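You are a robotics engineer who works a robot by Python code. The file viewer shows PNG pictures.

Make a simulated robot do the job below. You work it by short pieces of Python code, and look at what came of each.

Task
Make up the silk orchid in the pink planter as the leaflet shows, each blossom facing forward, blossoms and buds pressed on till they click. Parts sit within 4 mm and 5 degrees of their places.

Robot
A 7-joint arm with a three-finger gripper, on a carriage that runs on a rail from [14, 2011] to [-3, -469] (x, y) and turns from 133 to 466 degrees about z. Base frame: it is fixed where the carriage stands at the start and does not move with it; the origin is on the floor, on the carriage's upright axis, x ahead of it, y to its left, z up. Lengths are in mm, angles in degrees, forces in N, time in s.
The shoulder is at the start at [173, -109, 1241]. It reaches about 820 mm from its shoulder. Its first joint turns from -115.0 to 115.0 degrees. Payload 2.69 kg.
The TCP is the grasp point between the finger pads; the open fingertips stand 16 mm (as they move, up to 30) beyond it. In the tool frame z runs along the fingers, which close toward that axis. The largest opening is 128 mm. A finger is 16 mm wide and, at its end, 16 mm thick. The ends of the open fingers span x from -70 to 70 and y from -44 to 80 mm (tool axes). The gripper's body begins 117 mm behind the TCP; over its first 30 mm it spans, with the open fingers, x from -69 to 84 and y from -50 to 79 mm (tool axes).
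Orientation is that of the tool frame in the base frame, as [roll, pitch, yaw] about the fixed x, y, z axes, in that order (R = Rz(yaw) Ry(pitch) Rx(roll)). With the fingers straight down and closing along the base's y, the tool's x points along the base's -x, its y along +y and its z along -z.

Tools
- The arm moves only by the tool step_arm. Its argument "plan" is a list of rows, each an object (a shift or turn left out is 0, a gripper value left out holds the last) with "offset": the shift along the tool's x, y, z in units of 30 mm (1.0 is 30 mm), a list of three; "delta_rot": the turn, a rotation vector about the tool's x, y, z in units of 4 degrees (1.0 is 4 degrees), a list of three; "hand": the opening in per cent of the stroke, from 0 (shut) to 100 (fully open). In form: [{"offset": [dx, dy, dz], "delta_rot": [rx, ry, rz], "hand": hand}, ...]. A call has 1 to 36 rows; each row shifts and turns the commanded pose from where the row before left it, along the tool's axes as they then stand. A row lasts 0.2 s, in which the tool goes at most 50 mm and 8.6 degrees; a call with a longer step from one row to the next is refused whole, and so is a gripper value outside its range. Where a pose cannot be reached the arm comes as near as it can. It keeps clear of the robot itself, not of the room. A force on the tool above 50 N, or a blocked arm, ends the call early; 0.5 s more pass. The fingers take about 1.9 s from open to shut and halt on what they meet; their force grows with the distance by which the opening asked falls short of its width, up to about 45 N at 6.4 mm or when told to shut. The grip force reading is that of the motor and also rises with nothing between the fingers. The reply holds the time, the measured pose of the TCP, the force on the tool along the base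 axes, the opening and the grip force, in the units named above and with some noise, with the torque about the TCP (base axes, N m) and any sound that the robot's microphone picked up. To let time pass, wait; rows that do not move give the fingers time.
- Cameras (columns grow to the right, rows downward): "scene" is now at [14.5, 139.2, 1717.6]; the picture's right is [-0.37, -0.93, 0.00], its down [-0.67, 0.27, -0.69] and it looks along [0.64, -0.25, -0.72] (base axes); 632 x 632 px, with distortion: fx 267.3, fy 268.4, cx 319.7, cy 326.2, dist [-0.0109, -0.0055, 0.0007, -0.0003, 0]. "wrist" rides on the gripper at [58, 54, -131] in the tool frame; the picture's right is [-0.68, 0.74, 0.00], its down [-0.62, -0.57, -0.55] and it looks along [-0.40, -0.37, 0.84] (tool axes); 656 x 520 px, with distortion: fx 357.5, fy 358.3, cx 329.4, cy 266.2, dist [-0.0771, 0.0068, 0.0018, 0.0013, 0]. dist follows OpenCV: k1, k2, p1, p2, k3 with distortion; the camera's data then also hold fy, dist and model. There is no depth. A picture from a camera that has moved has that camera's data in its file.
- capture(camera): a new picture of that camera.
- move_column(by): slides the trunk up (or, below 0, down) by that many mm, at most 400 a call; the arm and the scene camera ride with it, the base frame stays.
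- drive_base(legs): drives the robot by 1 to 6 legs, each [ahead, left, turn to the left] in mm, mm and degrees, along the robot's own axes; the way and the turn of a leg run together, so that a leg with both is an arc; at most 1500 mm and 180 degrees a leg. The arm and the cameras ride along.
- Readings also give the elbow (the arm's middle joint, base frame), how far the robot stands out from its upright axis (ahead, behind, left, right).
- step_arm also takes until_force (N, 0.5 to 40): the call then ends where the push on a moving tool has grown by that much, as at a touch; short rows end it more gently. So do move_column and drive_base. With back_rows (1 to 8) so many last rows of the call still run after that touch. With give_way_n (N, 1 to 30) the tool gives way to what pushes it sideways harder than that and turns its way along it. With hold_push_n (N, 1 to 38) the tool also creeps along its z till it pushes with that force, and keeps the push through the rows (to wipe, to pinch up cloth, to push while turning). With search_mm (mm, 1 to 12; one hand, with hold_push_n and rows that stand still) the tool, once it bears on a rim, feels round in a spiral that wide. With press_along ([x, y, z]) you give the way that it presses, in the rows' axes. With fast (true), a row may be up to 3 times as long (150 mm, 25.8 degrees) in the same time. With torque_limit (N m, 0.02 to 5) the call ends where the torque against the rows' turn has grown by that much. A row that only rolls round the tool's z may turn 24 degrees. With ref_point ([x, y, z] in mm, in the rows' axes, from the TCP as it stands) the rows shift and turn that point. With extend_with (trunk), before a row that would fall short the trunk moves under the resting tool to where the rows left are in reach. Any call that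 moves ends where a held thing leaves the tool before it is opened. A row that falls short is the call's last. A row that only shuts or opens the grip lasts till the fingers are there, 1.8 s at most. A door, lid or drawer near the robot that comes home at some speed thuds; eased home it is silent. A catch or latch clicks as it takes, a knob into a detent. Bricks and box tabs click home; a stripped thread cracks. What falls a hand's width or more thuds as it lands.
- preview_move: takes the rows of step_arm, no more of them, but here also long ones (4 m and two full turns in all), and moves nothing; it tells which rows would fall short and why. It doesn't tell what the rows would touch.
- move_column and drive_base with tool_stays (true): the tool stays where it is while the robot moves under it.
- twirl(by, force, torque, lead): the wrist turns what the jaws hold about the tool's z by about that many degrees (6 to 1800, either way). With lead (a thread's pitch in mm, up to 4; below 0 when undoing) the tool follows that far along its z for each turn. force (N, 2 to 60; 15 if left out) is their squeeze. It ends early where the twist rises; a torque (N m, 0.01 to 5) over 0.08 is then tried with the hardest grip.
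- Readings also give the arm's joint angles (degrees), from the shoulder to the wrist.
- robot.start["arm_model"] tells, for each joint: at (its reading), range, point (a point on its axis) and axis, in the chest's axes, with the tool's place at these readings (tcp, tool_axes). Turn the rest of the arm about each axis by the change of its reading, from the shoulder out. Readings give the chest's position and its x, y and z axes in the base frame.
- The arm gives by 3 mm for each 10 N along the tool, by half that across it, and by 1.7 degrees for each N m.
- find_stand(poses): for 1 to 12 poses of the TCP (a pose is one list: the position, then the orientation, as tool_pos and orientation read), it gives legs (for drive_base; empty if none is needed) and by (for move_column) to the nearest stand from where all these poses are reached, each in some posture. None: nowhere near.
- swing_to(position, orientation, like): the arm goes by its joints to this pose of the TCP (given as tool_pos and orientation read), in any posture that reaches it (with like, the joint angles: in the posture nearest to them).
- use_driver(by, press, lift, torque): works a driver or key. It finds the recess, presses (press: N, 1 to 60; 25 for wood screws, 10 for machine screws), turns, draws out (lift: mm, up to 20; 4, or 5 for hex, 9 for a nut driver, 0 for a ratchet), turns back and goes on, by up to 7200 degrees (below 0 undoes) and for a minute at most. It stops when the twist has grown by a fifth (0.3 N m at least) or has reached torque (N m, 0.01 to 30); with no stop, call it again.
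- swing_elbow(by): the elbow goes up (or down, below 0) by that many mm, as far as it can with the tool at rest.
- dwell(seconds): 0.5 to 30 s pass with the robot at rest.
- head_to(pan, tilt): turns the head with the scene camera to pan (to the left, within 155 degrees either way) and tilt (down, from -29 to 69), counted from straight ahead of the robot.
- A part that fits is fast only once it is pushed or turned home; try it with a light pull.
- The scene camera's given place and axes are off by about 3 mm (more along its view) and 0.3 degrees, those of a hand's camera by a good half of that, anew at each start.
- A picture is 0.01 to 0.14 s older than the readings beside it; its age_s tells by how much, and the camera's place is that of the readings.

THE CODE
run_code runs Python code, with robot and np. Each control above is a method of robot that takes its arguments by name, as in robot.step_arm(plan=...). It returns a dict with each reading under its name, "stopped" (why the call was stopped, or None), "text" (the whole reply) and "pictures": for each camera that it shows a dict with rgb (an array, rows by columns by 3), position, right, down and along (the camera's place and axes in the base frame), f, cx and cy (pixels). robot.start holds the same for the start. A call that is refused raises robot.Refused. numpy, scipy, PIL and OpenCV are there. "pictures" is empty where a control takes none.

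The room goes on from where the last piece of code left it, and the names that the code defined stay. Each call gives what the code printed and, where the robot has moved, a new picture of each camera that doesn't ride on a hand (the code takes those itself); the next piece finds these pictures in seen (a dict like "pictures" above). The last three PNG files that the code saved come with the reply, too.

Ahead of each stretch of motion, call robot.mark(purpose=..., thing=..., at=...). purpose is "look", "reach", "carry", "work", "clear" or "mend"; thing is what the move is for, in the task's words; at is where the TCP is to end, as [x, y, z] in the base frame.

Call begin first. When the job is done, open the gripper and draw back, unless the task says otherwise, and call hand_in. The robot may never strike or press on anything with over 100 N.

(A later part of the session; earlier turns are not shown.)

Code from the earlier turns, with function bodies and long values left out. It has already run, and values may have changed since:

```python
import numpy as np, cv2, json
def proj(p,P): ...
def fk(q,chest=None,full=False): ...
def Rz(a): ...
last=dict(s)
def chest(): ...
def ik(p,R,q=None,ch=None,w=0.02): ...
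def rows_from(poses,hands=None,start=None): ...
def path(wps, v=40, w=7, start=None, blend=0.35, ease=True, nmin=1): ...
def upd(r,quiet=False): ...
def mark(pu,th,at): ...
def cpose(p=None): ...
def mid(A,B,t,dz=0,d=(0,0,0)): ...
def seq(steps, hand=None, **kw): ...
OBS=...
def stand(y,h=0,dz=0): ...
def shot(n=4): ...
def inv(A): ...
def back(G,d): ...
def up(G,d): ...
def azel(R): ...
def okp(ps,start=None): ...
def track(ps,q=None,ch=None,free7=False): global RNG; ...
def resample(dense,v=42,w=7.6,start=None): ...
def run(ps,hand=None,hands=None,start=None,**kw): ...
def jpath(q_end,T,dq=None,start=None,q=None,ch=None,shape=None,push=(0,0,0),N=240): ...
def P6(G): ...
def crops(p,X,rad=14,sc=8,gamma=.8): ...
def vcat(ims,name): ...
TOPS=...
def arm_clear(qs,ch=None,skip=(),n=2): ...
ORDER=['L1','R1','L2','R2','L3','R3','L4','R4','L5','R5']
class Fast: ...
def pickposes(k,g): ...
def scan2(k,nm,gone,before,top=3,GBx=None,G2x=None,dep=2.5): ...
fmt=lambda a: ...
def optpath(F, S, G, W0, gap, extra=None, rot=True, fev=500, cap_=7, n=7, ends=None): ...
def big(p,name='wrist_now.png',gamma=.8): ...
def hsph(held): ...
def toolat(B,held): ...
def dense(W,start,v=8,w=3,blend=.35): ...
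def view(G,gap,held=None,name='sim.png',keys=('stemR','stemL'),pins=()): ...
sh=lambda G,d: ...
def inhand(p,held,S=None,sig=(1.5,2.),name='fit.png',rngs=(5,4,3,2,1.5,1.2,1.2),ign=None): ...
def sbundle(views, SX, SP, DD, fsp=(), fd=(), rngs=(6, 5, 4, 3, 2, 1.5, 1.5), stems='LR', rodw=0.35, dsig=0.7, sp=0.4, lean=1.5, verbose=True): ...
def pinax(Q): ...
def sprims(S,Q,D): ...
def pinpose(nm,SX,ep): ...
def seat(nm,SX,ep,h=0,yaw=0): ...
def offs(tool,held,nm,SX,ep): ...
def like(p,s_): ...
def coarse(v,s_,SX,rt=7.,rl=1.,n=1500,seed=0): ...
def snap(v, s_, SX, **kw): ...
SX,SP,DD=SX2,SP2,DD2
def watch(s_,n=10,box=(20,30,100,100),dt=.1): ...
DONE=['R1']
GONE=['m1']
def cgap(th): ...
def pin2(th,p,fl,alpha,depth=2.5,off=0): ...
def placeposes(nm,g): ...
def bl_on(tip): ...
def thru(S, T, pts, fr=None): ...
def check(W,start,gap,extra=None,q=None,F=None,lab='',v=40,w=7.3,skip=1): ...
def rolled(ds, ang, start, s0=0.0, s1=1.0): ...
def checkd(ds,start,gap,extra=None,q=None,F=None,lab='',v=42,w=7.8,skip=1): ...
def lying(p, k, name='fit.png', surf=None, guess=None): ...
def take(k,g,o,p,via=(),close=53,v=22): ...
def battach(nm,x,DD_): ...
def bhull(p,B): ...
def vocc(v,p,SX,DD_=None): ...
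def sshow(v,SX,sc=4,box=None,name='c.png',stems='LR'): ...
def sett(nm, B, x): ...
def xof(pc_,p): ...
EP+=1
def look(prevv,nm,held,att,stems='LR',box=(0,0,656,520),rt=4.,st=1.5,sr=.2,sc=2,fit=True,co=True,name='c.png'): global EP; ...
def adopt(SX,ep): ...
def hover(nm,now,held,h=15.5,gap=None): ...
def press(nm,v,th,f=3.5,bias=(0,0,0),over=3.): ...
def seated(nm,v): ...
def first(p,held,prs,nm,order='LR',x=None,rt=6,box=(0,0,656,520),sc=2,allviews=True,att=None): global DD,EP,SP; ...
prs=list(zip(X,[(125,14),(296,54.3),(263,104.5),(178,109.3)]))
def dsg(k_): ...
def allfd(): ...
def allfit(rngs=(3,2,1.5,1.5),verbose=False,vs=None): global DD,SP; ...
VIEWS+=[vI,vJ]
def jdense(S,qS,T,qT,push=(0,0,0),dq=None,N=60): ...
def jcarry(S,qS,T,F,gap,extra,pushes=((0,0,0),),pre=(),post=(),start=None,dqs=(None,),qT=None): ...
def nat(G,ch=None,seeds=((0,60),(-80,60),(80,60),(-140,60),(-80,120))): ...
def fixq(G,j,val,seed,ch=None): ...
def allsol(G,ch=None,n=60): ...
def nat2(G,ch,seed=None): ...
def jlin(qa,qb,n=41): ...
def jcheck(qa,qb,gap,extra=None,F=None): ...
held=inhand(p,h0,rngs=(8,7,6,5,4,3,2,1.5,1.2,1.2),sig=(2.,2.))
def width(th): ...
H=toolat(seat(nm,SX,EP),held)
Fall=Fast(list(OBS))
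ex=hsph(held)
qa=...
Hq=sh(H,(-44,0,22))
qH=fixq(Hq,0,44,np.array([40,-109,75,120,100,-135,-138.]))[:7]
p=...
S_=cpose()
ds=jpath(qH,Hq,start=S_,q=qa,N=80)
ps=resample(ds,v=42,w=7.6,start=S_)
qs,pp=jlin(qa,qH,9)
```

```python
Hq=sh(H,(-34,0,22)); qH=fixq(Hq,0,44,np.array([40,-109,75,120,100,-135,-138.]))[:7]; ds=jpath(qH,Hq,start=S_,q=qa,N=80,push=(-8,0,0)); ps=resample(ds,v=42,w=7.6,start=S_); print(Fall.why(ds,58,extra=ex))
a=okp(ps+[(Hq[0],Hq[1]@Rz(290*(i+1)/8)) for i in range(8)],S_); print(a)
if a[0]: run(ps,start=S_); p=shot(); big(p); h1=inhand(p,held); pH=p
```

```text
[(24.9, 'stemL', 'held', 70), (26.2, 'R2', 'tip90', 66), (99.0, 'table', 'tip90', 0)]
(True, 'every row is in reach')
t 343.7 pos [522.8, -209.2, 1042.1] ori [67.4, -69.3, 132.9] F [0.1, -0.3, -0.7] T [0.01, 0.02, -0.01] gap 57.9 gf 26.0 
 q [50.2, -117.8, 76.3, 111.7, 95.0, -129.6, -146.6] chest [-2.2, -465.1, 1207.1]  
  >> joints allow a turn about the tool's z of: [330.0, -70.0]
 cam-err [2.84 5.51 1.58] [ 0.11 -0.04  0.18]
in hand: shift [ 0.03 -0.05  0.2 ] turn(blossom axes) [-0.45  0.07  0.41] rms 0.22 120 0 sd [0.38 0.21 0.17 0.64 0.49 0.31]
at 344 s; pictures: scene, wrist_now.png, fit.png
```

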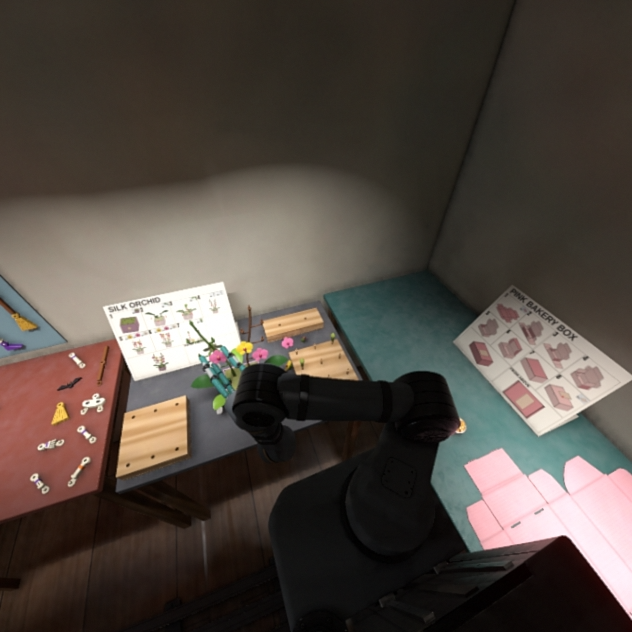

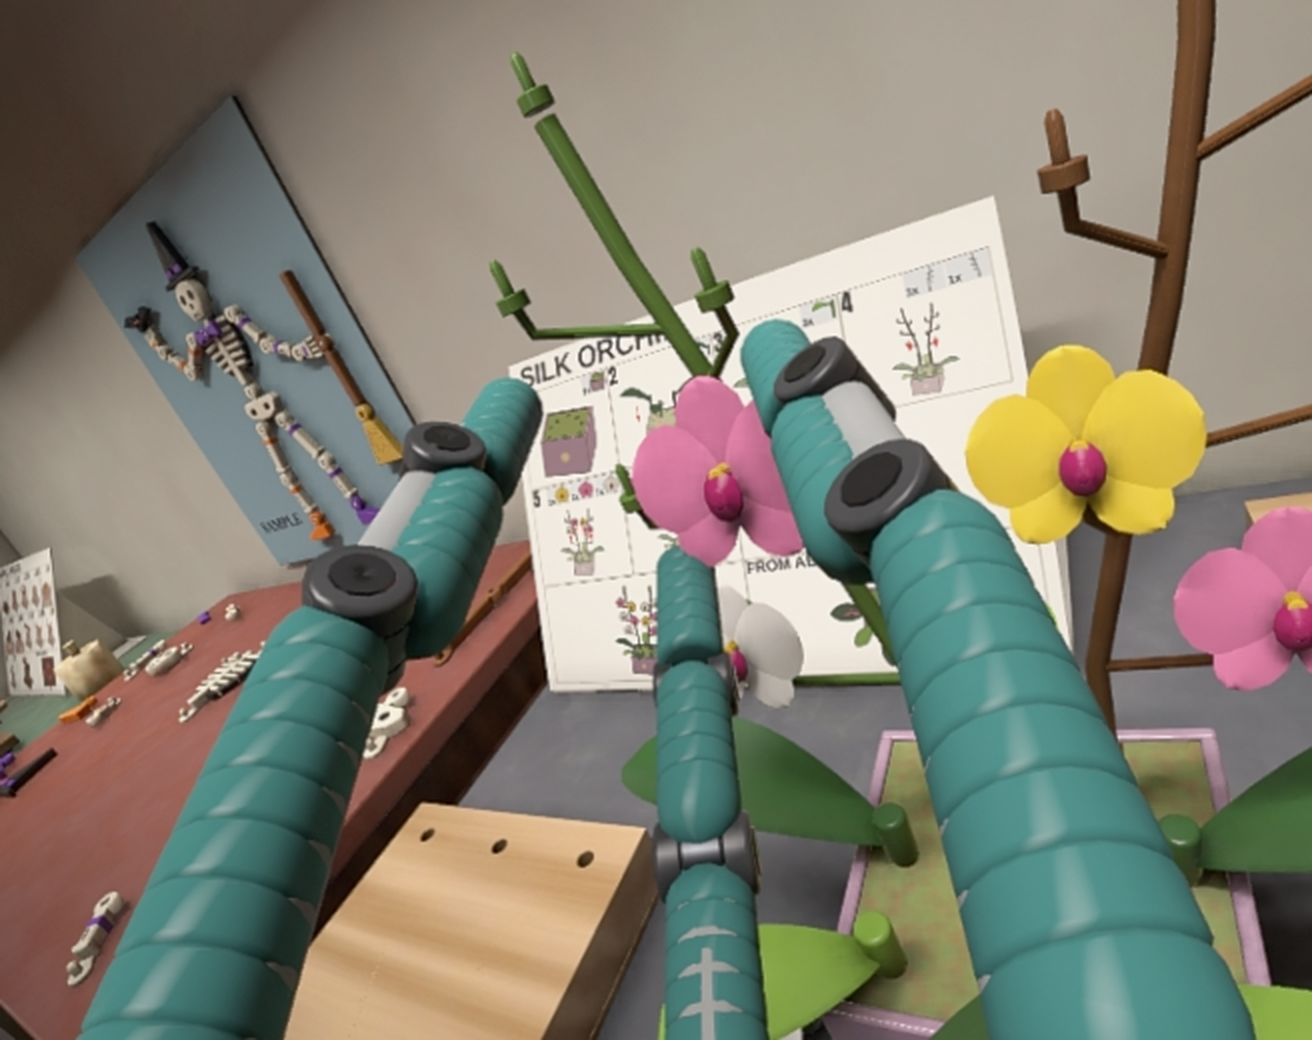

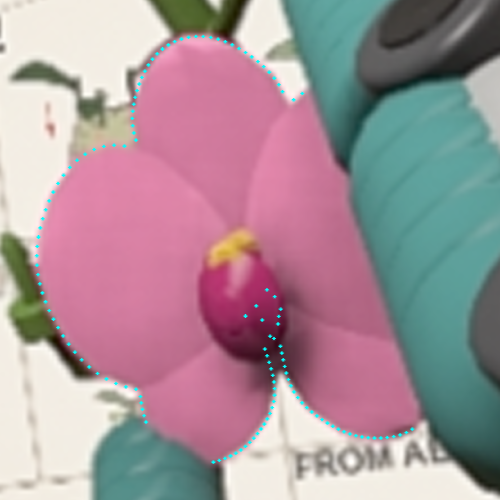

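```python
import inspect
print(TOPS if 'TOPS' in globals() else None); print(prs if 'prs' in globals() else None)
big(pH)
```

```text
{'B': (630, -252.7, 874.0), 'L': (584.6, -205.7, 873.7), 'FL': (539.8, -207.4, 874.5), 'F': (537.3, -251.6, 873.7), 'R': (583.4, -298.5, 873.7), 'FR': (538.7, -296.2, 874.5)}
[(array([ 583.4, -298.5,  873.7]), (125, 14)), (array([ 539.8, -207.4,  874.5]), (296, 54.3)), (array([ 584.6, -205.7,  873.7]), (263, 104.5)), (array([ 630. , -252.7,  874. ]), (178, 109.3))]
at 344 s; pictures: wrist_now.png
```

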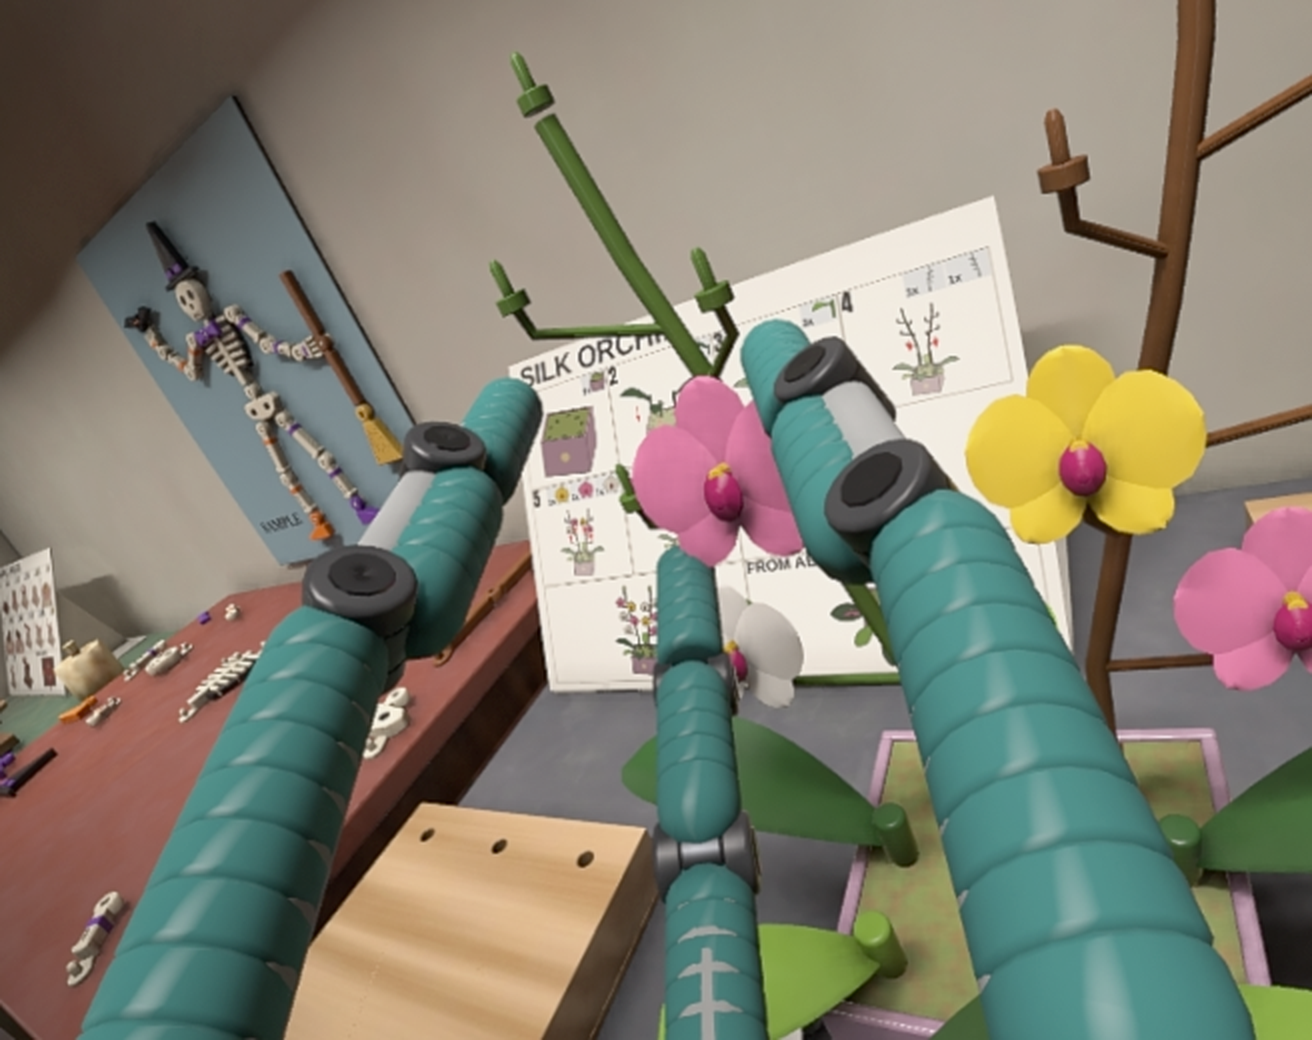

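```python
crops(pH,[(444.5,409),(436,463),(590,415.5)],rad=16,sc=10).save('a.png')
print(proj(pH,np.array([TOPS[a] for a in ('L','FL','R')])))
```

```text
[[444.5, 409.0], [436.0, 463.0], [590.0, 415.5]]
[[443.6  403.41]
 [435.02 456.76]
 [585.75 410.15]]
at 344 s; pictures: a.png
```

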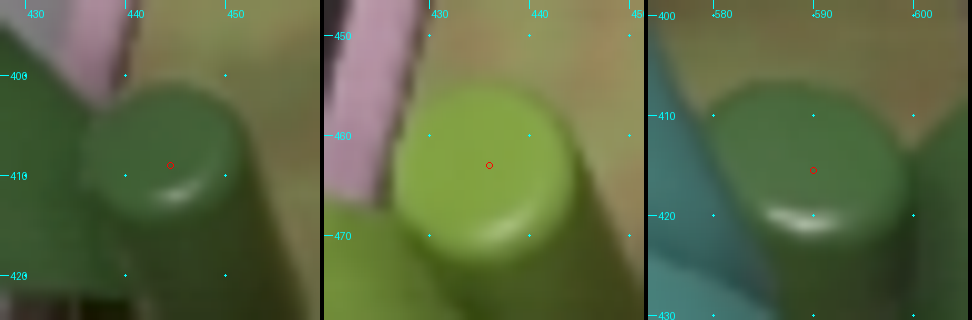

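```python
prs=[(np.array(TOPS['L']),(444.1,407.4)),(np.array(TOPS['FL']),(435.4,463.5)),(np.array(TOPS['R']),(589,414.3))]
print(fmt(held) if 'fmt' in globals() else held)
vH=first(pH,held,prs,'L2')
```

```text
Traceback (most recent call last):
  File "code308", line 2, in <module>
    print(fmt(held) if 'fmt' in globals() else held)
          ~~~^^^^^^
  File "code225", line 14, in <lambda>
    fmt=lambda a:a if isinstance(a,str) else str(a.round().astype(int).tolist())
                                                 ^^^^^^^
AttributeError: 'tuple' object has no attribute 'round'. Did you mean: 'count'?
at 344 s; pictures: none, as the robot has not moved
```

```python
print(held[0].round(1))
vH=first(pH,held,prs,'L2')
```

```text
[-14.7   8.8  21.9]
pnp [ 5.49  1.01 -1.27  0.3   0.19 -0.25] res px [-0.2  0.3  0.1 -0.6  0.1  0.1] sd [2.01 2.22 1.55]
coarse L [ 1.5  1.6 -2.4 -0.1  0. ] score 0.42
coarse R [ 2.9  1.2 -3.5  0.1  0.1] score 0.58
cam [ 4.28  2.07  1.8  -0.04  0.35 -0.32] {'pts': [0.2, 0.3, 0.8, -1.0, -0.9, 0.4], 'L': (0.35, 470), 'R': (0.36, 326), 'R1': (0.28, 92), 'R2': (0.27, 176), 'L1': (0.29, 89)}
stem (13, 'L') [ 0.32 -0.31  0.28 -0.85 -0.85  0.12]
stem (13, 'R') [ 0.18  0.31 -0.56  0.98  0.67  0.02]
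mouth over collar 24.49 side [-25.37   5.3   -0.45] turn off [ 0.5  0.4 -0.1]
all: cam [ 5.05  2.12  2.15 -0.04  0.53 -0.35] {'pts': [0.1, 0.2, 0.8, -0.9, -0.9, 0.2], 'L': (0.29, 482), 'R': (0.18, 327), 'R1': (0.12, 90), 'R2': (0.17, 176), 'L1': (0.15, 87)} [[0.4, -0.07, 0.16, -0.85, -0.67, -0.24], [0.24, 0.36, -0.24, 1.0, 0.46, 0.26]] fo -0.24
{'L1': [-0.0, 0.2, 0.6], 'L2': [-0.0, 0.0, 0.5], 'L3': [0.4, -0.0, 0.0], 'L4': [-0.1, -0.0, 0.5], 'L5': [0.7, -0.1, -0.5], 'Lt': [0.3, -0.1, 0.5], 'R1': [-0.0, 0.2, 0.6], 'R2': [-0.0, 0.1, 0.4], 'R3': [0.2, -0.1, -0.1], 'R4': [-0.1, -0.0, 0.5], 'R5': [0.6, -0.2, -0.4], 'Rt': [0.3, -0.1, 0.5], 'Rb1': [-0.2, 0.8, 0.8], 'Rr1': [-0.1, -0.5, -0.4], 'Rb2': [0.1, 0.6, 0.5], 'Rr2': [-0.0, 0.0, -0.2], 'Lb1': [0.1, 0.0, 0.5], 'Lr1': [0.1, -0.1, 0.1]}
mouth over collar 24.71 side [-25.52   5.09  -0.37] turn off [ 0.5  0.4 -0.2]
at 344 s; pictures: c.png
```

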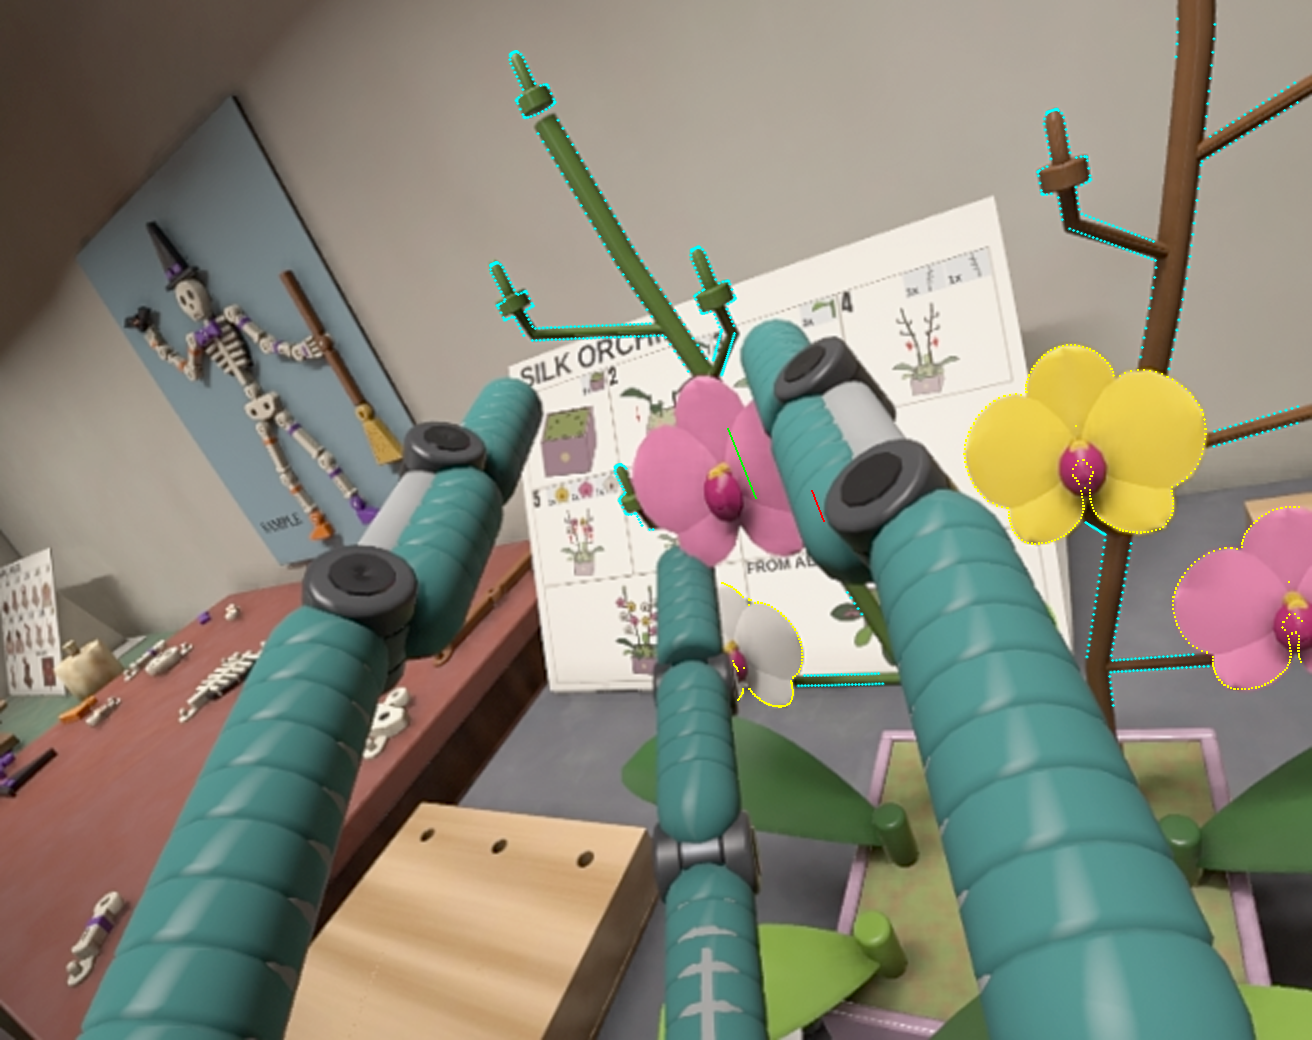

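```python
Hs=toolat(seat('L2',SX,EP),held); mark('carry','magenta blossom',Hs[0])
r=hover('L2',vH['tool'],held)
vI=look(vH,'L2',held,DONE)
```

```text
move [25.4 -5.1 -9.2] [(3.1, 'stemL', 'held', 10), (99.0, 'table', 'wrist', 0)] down [(5.9, 'L1', 'tip210', 2), (12.0, 'stemL', 'tip210', 0)]
t 344.8 pos [548.0, -217.6, 1036.2] ori [68.0, -68.6, 132.8] F [-0.4, -0.1, 0.2] T [0.01, 0.03, -0.01] gap 57.9 gf 25.6 
 q [49.3, -111.6, 78.0, 109.8, 89.6, -130.5, -147.3] chest [-2.2, -465.3, 1207.1]  
  >> joints allow a turn about the tool's z of: [340.0, -70.0]
 cam-err [-3.73 -1.73 -1.65] [ 0.01 -0.31  0.57]
in hand: shift [-0.03 -0.08  0.03] turn(blossom axes) [ 0.45 -0.71 -0.23] rms 0.2 120 0 sd [0.33 0.2  0.14 0.59 0.47 0.29]
coarse L [ 1.6  0.9 -1.9 -0.1 -0. ] score 0.37
cam [-1.09 -0.56  1.35 -0.04  0.02  0.01] {'L': (0.27, 654), 'R': (0.23, 280), 'R1': (0.16, 91), 'R2': (0.18, 129), 'L1': (0.3, 97)}
stem (14, 'L') [ 0.31  0.02 -0.03 -0.85 -0.68 -0.14]
stem (14, 'R') [-0.13  0.07 -0.18  0.94  0.42  0.23]
mouth over collar 16.18 side [ 0.38 -0.95  0.02] turn off [ 0.  -0.2 -0.5]
at 345 s; pictures: scene, c.png
```

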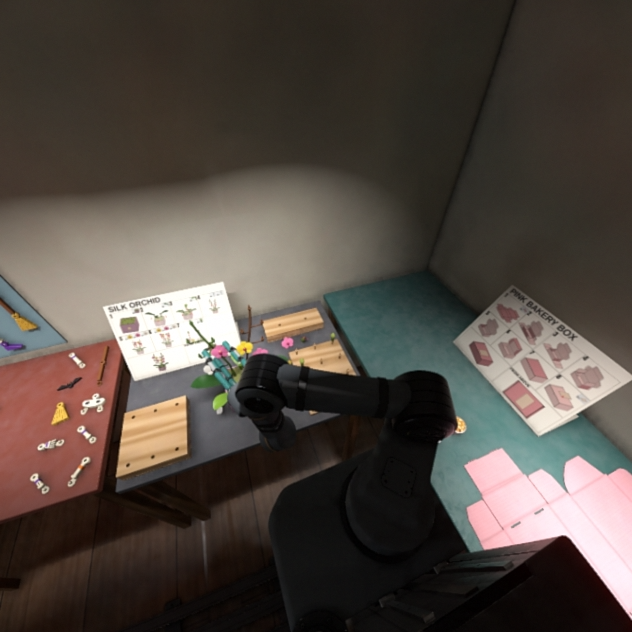

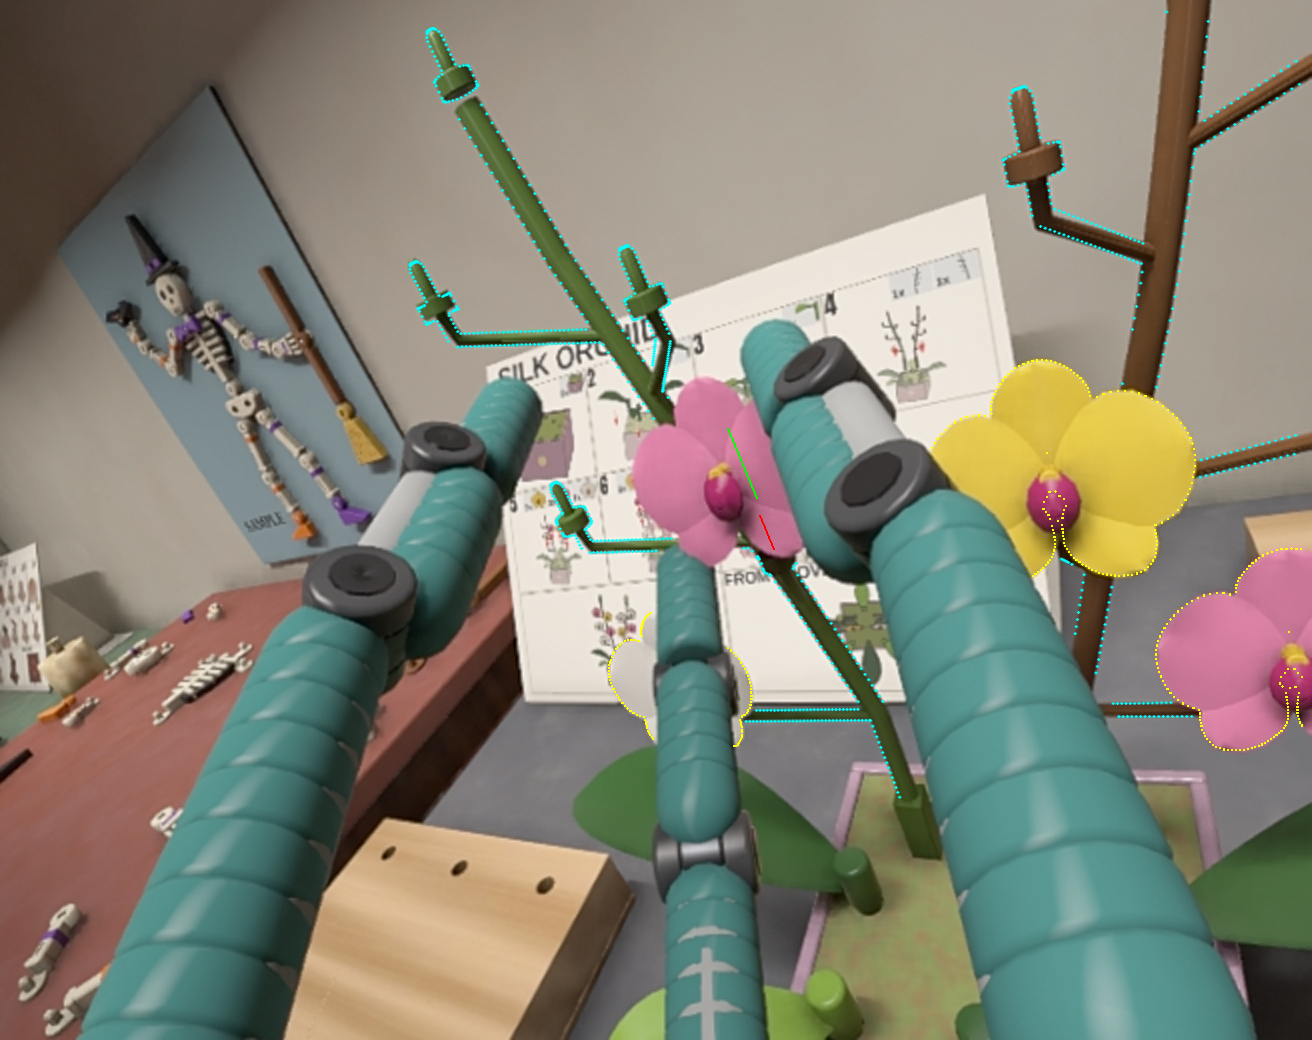

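```python
r=press('L2',vI,'magenta blossom',bias=(-.3,0,0))
vJ=look(vI,'L2',held,DONE)
```

```text
t 347.3 pos [548.1, -216.5, 1018.4] ori [67.7, -68.6, 133.1] F [0.9, -1.0, 0.5] T [0.02, -0.06, 0.02] gap 57.9 gf 25.7 
 q [49.0, -111.4, 81.3, 106.9, 90.2, -131.1, -146.6] chest [-2.3, -465.4, 1207.0] STOP stopped in row 10: the force on the tool changed by as much as was asked; the commanded pose now lies on the row's line, as far along as the tool got
  >> joints allow a turn about the tool's z of: [340.0, -70.0]
  >> heard: snap
  >> stopped in row 10: the force on the tool changed by as much as was asked; the commanded pose now lies on the row's line, as far along as the tool got
in hand: shift [-0.15 -0.12  0.31] turn(blossom axes) [ 0.59  0.2  -0.02] rms 0.23 120 0 sd [0.42 0.24 0.15 0.63 0.5  0.3 ]
coarse L [ 0.3 -2.   0.2  0.   0.3] score 0.38
cam [ 0.51  1.61 -0.34  0.1  -0.02  0.09] {'L': (0.3, 553), 'R': (0.22, 263), 'R1': (0.16, 89), 'R2': (0.18, 145), 'L1': (0.37, 88)}
stem (15, 'L') [-0.01 -0.25  0.15 -0.79 -0.56 -0.25]
stem (15, 'R') [-0.07 -0.01 -0.1   1.02  0.33  0.13]
mouth over collar 0.29 side [ 0.2   0.28 -0.  ] turn off [ 0.1 -0.6  0.3]
at 347 s; pictures: scene, c.png
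```

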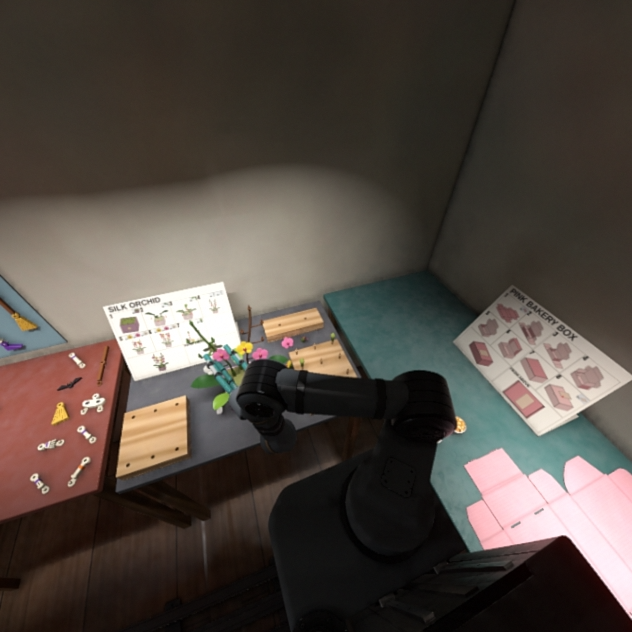

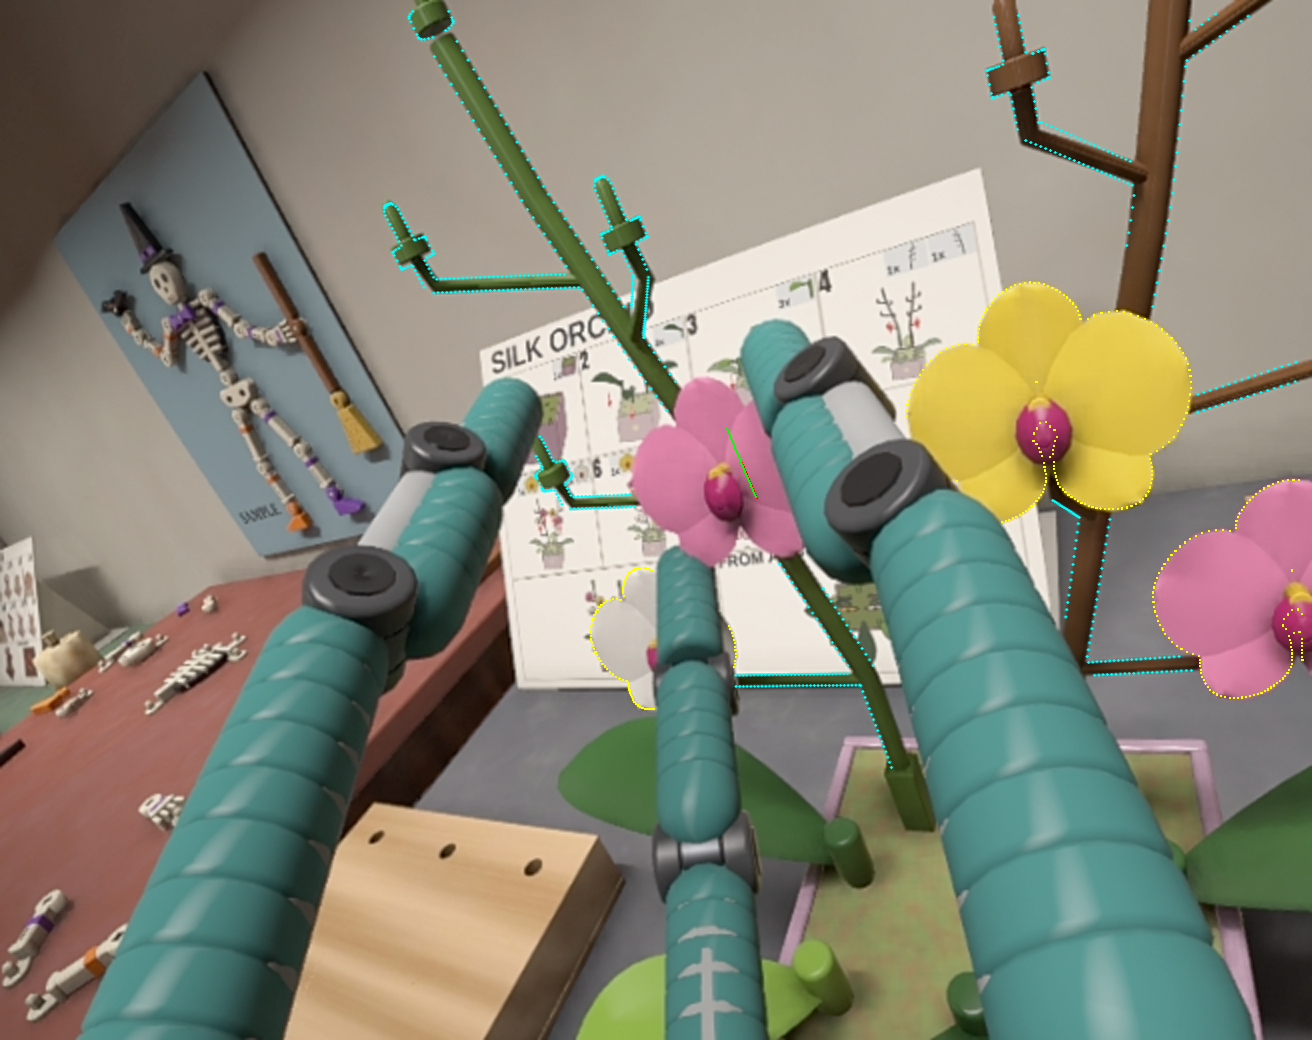

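```python
seated('L2',vJ); VIEWS+=[vI,vJ]; print(DONE,GONE,list(OBS))
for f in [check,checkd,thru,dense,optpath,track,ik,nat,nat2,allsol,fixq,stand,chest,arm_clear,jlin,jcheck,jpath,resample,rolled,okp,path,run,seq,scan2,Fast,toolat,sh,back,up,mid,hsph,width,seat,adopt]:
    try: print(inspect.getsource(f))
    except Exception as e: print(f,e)
```

```text
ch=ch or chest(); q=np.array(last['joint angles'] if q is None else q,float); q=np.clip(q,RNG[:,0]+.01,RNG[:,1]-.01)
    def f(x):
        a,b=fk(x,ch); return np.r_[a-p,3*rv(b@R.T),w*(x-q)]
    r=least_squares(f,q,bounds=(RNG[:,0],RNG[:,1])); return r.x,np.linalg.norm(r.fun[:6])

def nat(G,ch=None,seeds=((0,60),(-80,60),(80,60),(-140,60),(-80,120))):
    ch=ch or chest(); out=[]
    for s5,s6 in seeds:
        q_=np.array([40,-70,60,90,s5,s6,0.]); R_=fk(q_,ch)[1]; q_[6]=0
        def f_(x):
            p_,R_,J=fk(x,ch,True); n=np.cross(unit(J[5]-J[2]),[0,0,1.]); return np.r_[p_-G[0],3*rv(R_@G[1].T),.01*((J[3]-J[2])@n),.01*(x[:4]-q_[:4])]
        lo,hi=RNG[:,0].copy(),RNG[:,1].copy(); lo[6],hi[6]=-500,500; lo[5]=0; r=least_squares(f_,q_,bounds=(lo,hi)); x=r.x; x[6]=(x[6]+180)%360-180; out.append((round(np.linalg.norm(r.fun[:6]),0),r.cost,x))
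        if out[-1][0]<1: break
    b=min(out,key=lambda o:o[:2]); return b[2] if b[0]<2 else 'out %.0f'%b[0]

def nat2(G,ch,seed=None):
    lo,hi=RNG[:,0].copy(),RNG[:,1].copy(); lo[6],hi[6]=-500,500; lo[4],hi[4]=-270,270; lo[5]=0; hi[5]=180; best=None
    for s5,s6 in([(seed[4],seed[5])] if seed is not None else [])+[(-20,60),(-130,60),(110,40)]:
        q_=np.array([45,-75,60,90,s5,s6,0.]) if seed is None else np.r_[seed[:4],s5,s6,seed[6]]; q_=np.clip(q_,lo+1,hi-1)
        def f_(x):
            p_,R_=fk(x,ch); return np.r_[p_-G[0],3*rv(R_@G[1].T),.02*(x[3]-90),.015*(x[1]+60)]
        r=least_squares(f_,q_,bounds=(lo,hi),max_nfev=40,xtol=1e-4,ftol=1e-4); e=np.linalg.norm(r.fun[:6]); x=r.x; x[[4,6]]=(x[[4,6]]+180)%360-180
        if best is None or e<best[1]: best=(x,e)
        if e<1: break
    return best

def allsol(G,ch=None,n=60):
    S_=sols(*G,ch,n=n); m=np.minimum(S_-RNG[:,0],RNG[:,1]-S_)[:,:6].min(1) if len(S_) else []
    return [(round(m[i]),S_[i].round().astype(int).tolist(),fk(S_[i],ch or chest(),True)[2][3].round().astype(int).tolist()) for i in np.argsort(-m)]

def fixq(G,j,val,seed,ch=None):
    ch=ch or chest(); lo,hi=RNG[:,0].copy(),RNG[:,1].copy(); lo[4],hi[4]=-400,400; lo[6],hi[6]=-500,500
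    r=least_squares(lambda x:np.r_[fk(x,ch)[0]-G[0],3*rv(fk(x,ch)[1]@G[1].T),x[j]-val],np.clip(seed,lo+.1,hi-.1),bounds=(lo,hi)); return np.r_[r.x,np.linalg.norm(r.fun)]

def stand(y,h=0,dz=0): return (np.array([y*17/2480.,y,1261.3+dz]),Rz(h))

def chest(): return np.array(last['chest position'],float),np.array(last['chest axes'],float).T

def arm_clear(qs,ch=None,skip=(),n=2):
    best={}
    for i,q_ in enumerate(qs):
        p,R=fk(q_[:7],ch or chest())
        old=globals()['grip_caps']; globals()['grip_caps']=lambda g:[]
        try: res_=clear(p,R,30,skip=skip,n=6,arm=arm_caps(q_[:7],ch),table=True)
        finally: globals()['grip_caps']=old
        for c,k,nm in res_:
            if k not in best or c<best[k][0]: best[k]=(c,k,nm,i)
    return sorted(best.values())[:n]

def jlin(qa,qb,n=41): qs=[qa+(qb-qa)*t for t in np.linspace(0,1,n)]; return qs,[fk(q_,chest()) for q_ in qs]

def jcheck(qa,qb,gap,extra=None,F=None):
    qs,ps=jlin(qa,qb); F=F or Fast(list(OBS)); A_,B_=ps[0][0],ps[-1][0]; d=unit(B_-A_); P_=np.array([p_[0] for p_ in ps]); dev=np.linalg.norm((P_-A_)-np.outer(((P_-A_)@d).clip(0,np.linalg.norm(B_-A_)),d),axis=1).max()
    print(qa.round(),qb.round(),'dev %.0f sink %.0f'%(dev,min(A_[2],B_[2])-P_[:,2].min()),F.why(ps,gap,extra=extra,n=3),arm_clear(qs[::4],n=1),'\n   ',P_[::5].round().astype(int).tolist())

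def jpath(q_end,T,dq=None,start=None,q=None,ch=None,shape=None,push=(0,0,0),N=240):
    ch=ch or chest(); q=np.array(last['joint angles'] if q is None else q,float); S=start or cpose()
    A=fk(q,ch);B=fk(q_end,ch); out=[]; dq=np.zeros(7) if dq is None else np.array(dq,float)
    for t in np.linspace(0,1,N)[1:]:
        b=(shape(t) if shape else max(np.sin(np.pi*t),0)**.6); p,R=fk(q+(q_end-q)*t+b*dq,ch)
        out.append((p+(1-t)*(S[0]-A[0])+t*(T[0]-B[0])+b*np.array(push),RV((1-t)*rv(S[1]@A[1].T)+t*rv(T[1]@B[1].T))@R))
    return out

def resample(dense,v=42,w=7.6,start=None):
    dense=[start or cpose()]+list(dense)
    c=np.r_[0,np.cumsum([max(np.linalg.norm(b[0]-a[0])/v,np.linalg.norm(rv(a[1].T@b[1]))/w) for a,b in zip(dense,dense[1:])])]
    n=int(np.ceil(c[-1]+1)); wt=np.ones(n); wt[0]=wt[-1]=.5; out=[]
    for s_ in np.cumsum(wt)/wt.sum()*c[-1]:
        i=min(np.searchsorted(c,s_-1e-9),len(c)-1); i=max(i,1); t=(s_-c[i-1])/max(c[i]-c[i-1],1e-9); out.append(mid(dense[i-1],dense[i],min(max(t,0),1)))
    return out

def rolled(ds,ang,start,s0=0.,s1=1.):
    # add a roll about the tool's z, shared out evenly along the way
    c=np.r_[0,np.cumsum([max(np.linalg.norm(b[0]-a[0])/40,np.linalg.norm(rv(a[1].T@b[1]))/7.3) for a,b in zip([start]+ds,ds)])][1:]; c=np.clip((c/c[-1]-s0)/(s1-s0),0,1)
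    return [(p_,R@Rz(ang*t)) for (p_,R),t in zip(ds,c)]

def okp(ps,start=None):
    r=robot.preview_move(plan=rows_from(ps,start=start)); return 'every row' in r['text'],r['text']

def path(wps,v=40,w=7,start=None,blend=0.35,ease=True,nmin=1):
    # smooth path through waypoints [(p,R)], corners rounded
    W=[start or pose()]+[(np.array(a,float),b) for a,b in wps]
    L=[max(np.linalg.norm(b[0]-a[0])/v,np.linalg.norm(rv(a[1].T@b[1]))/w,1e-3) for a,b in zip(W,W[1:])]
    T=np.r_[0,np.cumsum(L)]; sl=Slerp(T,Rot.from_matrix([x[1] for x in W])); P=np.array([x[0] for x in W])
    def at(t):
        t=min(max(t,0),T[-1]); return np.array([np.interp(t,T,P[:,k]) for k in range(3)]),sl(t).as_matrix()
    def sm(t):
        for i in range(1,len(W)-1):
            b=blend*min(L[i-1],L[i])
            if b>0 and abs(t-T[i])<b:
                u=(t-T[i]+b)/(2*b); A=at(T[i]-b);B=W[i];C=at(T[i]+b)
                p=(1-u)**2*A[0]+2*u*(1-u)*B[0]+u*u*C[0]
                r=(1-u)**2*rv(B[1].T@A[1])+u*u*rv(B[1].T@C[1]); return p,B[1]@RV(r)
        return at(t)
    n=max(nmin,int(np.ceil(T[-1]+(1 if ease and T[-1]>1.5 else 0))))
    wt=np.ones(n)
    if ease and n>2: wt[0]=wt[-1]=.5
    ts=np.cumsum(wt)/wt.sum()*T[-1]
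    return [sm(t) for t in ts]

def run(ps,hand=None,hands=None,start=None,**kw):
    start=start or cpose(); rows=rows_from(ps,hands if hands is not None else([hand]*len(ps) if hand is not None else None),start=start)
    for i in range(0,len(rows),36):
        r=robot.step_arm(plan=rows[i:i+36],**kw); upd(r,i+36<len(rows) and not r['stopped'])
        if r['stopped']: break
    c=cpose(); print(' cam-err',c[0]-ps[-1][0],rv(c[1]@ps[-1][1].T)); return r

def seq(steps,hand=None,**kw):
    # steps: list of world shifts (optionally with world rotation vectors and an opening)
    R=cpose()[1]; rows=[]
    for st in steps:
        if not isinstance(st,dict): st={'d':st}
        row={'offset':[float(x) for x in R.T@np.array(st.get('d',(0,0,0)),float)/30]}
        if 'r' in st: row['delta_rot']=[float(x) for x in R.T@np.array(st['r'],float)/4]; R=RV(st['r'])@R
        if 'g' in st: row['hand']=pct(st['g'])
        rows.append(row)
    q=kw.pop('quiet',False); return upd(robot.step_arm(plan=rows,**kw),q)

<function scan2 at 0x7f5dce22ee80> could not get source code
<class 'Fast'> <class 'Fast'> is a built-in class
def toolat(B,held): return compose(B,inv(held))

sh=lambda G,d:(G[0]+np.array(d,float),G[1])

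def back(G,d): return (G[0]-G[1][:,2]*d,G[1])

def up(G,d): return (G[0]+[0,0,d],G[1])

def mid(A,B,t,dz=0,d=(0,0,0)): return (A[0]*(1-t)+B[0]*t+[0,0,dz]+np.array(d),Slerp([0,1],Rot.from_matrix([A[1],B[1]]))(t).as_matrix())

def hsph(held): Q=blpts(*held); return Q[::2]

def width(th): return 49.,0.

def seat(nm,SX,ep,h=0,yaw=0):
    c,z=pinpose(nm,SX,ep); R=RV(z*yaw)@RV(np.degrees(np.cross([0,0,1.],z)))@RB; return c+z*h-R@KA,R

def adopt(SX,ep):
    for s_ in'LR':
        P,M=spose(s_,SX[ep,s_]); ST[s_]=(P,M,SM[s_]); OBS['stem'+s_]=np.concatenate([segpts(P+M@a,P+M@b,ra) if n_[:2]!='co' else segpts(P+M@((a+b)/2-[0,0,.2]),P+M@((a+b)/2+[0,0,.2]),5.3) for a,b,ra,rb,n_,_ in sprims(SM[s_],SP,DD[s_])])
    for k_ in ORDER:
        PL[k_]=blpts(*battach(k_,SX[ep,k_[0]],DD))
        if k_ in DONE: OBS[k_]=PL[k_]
at 347 s; pictures: none, as the robot has not moved
```

```python
print(ORDER); now=vJ['tool']; qn=np.array(last['joint angles'],float); print(qn, now[0].round(1))
k,nm='m4','R3'
for al in (90,330,210):
    g=pin2(-25,18,1,al); G,A=pickposes(k,g); H,B,C_=placeposes(nm,g)
    Fp=Fast([a for a in OBS if a!=k]); Fa=Fast(list(OBS))
    print('alpha',al,'G',G[0].round(),azel(G[1]) if 'azel' in globals() else '', Fp.why(A,67,n=2),'H',H[0].round(),azel(H[1]),Fa.why(B+C_,60,n=3))
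    print('  pick',allsol(G)[:8:2]); print('  place',allsol(H)[:8:2])
```

```text
['L1', 'R1', 'L2', 'R2', 'L3', 'R3', 'L4', 'R4', 'L5', 'R5']
[  49.  -111.4   81.3  106.9   90.2 -131.1 -146.6] [ 552.9 -213.8 1021.7]
alpha 90 G [ 747. -456.  810.] (np.float64(-177.7), np.float64(51.7)) [(4.1, 'table', 'tip210', 0), (6.8, 'block', 'tip90', 0)] H [ 573. -359. 1059.] (np.float64(-171.5), np.float64(29.6)) [(3.5, 'stemR', 'tip90', 3), (99.0, 'table', 'wrist', 0)]
  pick [(68, [-40, 56, 78, 79, -31, -20, 132], [455, -432, 1231]), (67, [-38, 54, 78, 80, -29, -21, 130], [458, -434, 1233]), (65, [47, -61, 80, 74, 40, -16, 85], [445, -499, 1224]), (63, [49, -64, 81, 72, 45, -15, 80], [440, -502, 1220])]
  place [(18, [-90, 109, 37, 129, -16, -56, 142], [246, -368, 1415]), (18, [-94, 112, 38, 126, 135, 54, -66], [238, -367, 1412]), (16, [61, -107, 36, 131, 59, -59, 125], [273, -456, 1417]), (14, [71, -114, 39, 124, -150, 55, -89], [259, -467, 1410])]
alpha 330 G [ 747. -456.  810.] (np.float64(-177.7), np.float64(51.7)) [(4.1, 'table', 'tip90', 0), (6.8, 'block', 'tip330', 0)] H [ 573. -359. 1059.] (np.float64(-171.5), np.float64(29.6)) [(3.5, 'stemR', 'tip330', 3), (99.0, 'table', 'wrist', 0)]
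  pick [(70, [-42, 58, 79, 77, -34, -19, -105], [451, -431, 1228]), (66, [40, -53, 78, 81, 30, -21, -143], [460, -492, 1234]), (60, [52, -67, 81, 70, 50, -14, -166], [435, -504, 1216]), (60, [-52, 70, 82, 66, -61, -15, -82], [429, -420, 1211])]
  place [(19, [-91, 110, 37, 128, -16, -56, -97], [243, -367, 1414]), (15, [79, -120, 40, 119, -149, 52, 29], [248, -473, 1403]), (13, [57, -102, 36, 134, 60, -62, -112], [280, -450, 1420]), (11, [-80, 101, 35, 136, -14, -61, -99], [264, -371, 1422])]
alpha 210 G [ 747. -456.  810.] (np.float64(-177.7), np.float64(51.7)) [(-17.2, 'leafR', 'camera', 1), (4.1, 'table', 'tip330', 0)] H [ 573. -359. 1059.] (np.float64(-171.5), np.float64(29.6)) [(3.5, 'stemR', 'tip210', 3), (99.0, 'table', 'wrist', 0)]
  pick [(67, [-38, 54, 78, 80, -28, -21, 10], [458, -434, 1233]), (65, [39, -52, 78, 82, 29, -21, -22], [462, -491, 1235]), (62, [-33, 47, 77, 85, -21, -24, 5], [469, -440, 1239]), (60, [-52, 69, 82, 67, -60, -15, 37], [430, -421, 1211])]
  place [(19, [66, -110, 37, 128, 59, -57, 3], [266, -462, 1414]), (17, [-95, 113, 38, 125, -17, -53, 23], [236, -366, 1411]), (16, [-96, 114, 38, 125, -17, -53, 23], [235, -366, 1410]), (15, [78, -120, 40, 120, 58, -52, -3], [249, -472, 1404])]
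at 347 s; pictures: none, as the robot has not moved
```

```python
Fp=Fast([a for a in OBS if a!=k]); Fa=Fast(list(OBS)); res=[]
for th in range(-40,-9,5):
    row=[]
    for pp in range(6,34,4):
        g=pin2(th,pp,1,330); G,A=pickposes(k,g); H,B,C_=placeposes(nm,g)
        c1=min(Fp(A,66).min(),Fp([G],58).min()); c2=min(Fa(B,64).min(),Fa(C_+[H],58).min()); row.append('%4.1f/%4.1f'%(c1,c2))
    print(th,row)
g=pin2(-25,18,1,330); G,A=pickposes(k,g); H,B,C_=placeposes(nm,g)
g9=pin2(-25,18,1,90); H9=placeposes(nm,g9)[0]
vcat([view(up(H,16),58,held=inv(g),keys=('stemR','stemL','R1','R2','L1','L2'),pins=['R3']),view(up(H9,16),58,held=inv(g9),keys=('stemR','stemL','R1','R2','L1','L2'),pins=['R3'])]).save('a.png')
```

```text
-40 ['-2.8/ 8.5', '-2.9/ 8.6', '-2.8/ 8.7', '-2.8/ 8.8', '-3.3/ 8.9', '-6.0/ 9.0', '-7.2/ 9.2']
-35 ['-0.6/ 9.7', '-0.6/ 9.8', '-0.6/ 9.9', '-0.6/10.0', '-1.8/10.1', '-5.0/10.2', '-6.0/10.4']
-30 [' 1.8/ 6.3', ' 1.8/ 6.4', ' 1.8/ 6.7', ' 1.8/ 7.1', '-0.5/ 7.7', '-3.9/ 8.5', '-7.1/ 9.3']
-25 [' 1.3/ 2.0', ' 4.3/ 2.2', ' 4.2/ 2.5', ' 3.4/ 2.9', ' 0.2/ 3.6', '-3.0/ 4.5', '-6.6/ 5.3']
-20 ['-0.4/-2.1', ' 6.8/-1.8', ' 6.8/-1.6', ' 4.1/-1.4', ' 0.8/-1.0', '-2.4/-0.4', '-5.5/ 0.4']
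-15 ['-1.9/-6.5', ' 7.7/-6.5', ' 7.4/-6.5', ' 4.4/-6.3', ' 1.0/-5.9', '-2.4/-5.2', '-5.6/-4.0']
-10 ['-4.4/-11.0', ' 5.3/-11.2', ' 7.4/-11.3', ' 4.3/-11.0', ' 1.1/-10.2', '-2.4/-8.9', '-5.5/-7.1']
Traceback (most recent call last):
  File "code315", line 10, in <module>
    vcat([view(up(H,16),58,held=inv(g),keys=('stemR','stemL','R1','R2','L1','L2'),pins=['R3']),view(up(H9,16),58,held=inv(g9),keys=('stemR','stemL','R1','R2','L1','L2'),pins=['R3'])]).save('a.png')
    ~~~~^^^^^^^^^^^^^^^^^^^^^^^^^^^^^^^^^^^^^^^^^^^^^^^^^^^^^^^^^^^^^^^^^^^^^^^^^^^^^^^^^^^^^^^^^^^^^^^^^^^^^^^^^^^^^^^^^^^^^^^^^^^^^^^^^^^^^^^^^^^^^^^^^^^^^^^^^^^^^^^^^^^^^^^^^^^^^^^
TypeError: vcat() missing 1 required positional argument: 'name'
at 347 s; pictures: none, as the robot has not moved
```

```python
for th in (-28,-27,-26):
  for pp in (12,15,17):
    g=pin2(th,pp,1,330); G,A=pickposes(k,g); H,B,C_=placeposes(nm,g)
    print(th,pp,Fp.why(A,66,n=2),Fp.why([G],58,n=1),Fa.why(B,64,n=1),[Fa.why([up(H,h_)],58,n=1)[0][0] for h_ in (0,8,15)])
g=pin2(-27,15,1,330); G,A=pickposes(k,g); H,B,C_=placeposes(nm,g)
g9=pin2(-27,15,1,90); H9=placeposes(nm,g9)[0]; ks=('stemR','stemL','R1','R2','L1','L2')
vcat([view(up(H,16),58,held=inv(g),keys=ks,pins=['R3']),view(up(H9,16),58,held=inv(g9),keys=ks,pins=['R3'])],'a.png')
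```

```text
-28 12 [(2.8, 'table', 'tip90', 0), (9.2, 'pegs', 'k1_90', 2)] [(4.3, 'table', 'tip90', 0)] [(7.0, 'stemR', 'tip330', 0)] [6.3, 4.8, 5.8]
-28 15 [(2.8, 'table', 'tip90', 0), (8.3, 'block', 'tip330', 0)] [(4.2, 'table', 'tip90', 0)] [(7.2, 'stemR', 'tip330', 1)] [6.4, 5.2, 6.1]
-28 17 [(2.8, 'table', 'tip90', 0), (6.7, 'block', 'tip330', 0)] [(3.7, 'block', 'tip330', 0)] [(7.4, 'stemR', 'tip330', 0)] [6.5, 5.3, 6.3]
-27 12 [(3.3, 'table', 'tip90', 0), (9.7, 'pegs', 'k1_90', 2)] [(4.8, 'table', 'tip90', 0)] [(6.1, 'stemR', 'tip330', 1)] [5.4, 4.0, 5.1]
-27 15 [(3.3, 'table', 'tip90', 0), (8.5, 'block', 'tip330', 0)] [(4.7, 'table', 'tip90', 0)] [(6.2, 'stemR', 'tip330', 1)] [5.4, 4.3, 5.5]
-27 17 [(3.3, 'table', 'tip90', 0), (6.9, 'block', 'tip330', 0)] [(3.9, 'block', 'tip330', 0)] [(6.4, 'stemR', 'tip330', 0)] [5.5, 4.5, 5.6]
-26 12 [(3.8, 'table', 'tip90', 0), (10.2, 'pegs', 'k1_90', 2)] [(5.2, 'table', 'tip90', 0)] [(5.1, 'stemR', 'tip330', 1)] [4.4, 3.1, 4.5]
-26 15 [(3.8, 'table', 'tip90', 0), (8.7, 'block', 'tip330', 0)] [(5.1, 'table', 'tip90', 0)] [(5.2, 'stemR', 'tip330', 1)] [4.5, 3.5, 4.9]
-26 17 [(3.8, 'table', 'tip90', 0), (7.1, 'block', 'tip330', 0)] [(4.1, 'block', 'tip330', 0)] [(5.4, 'stemR', 'tip330', 0)] [4.5, 3.6, 5.0]
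at 347 s; pictures: a.png
```

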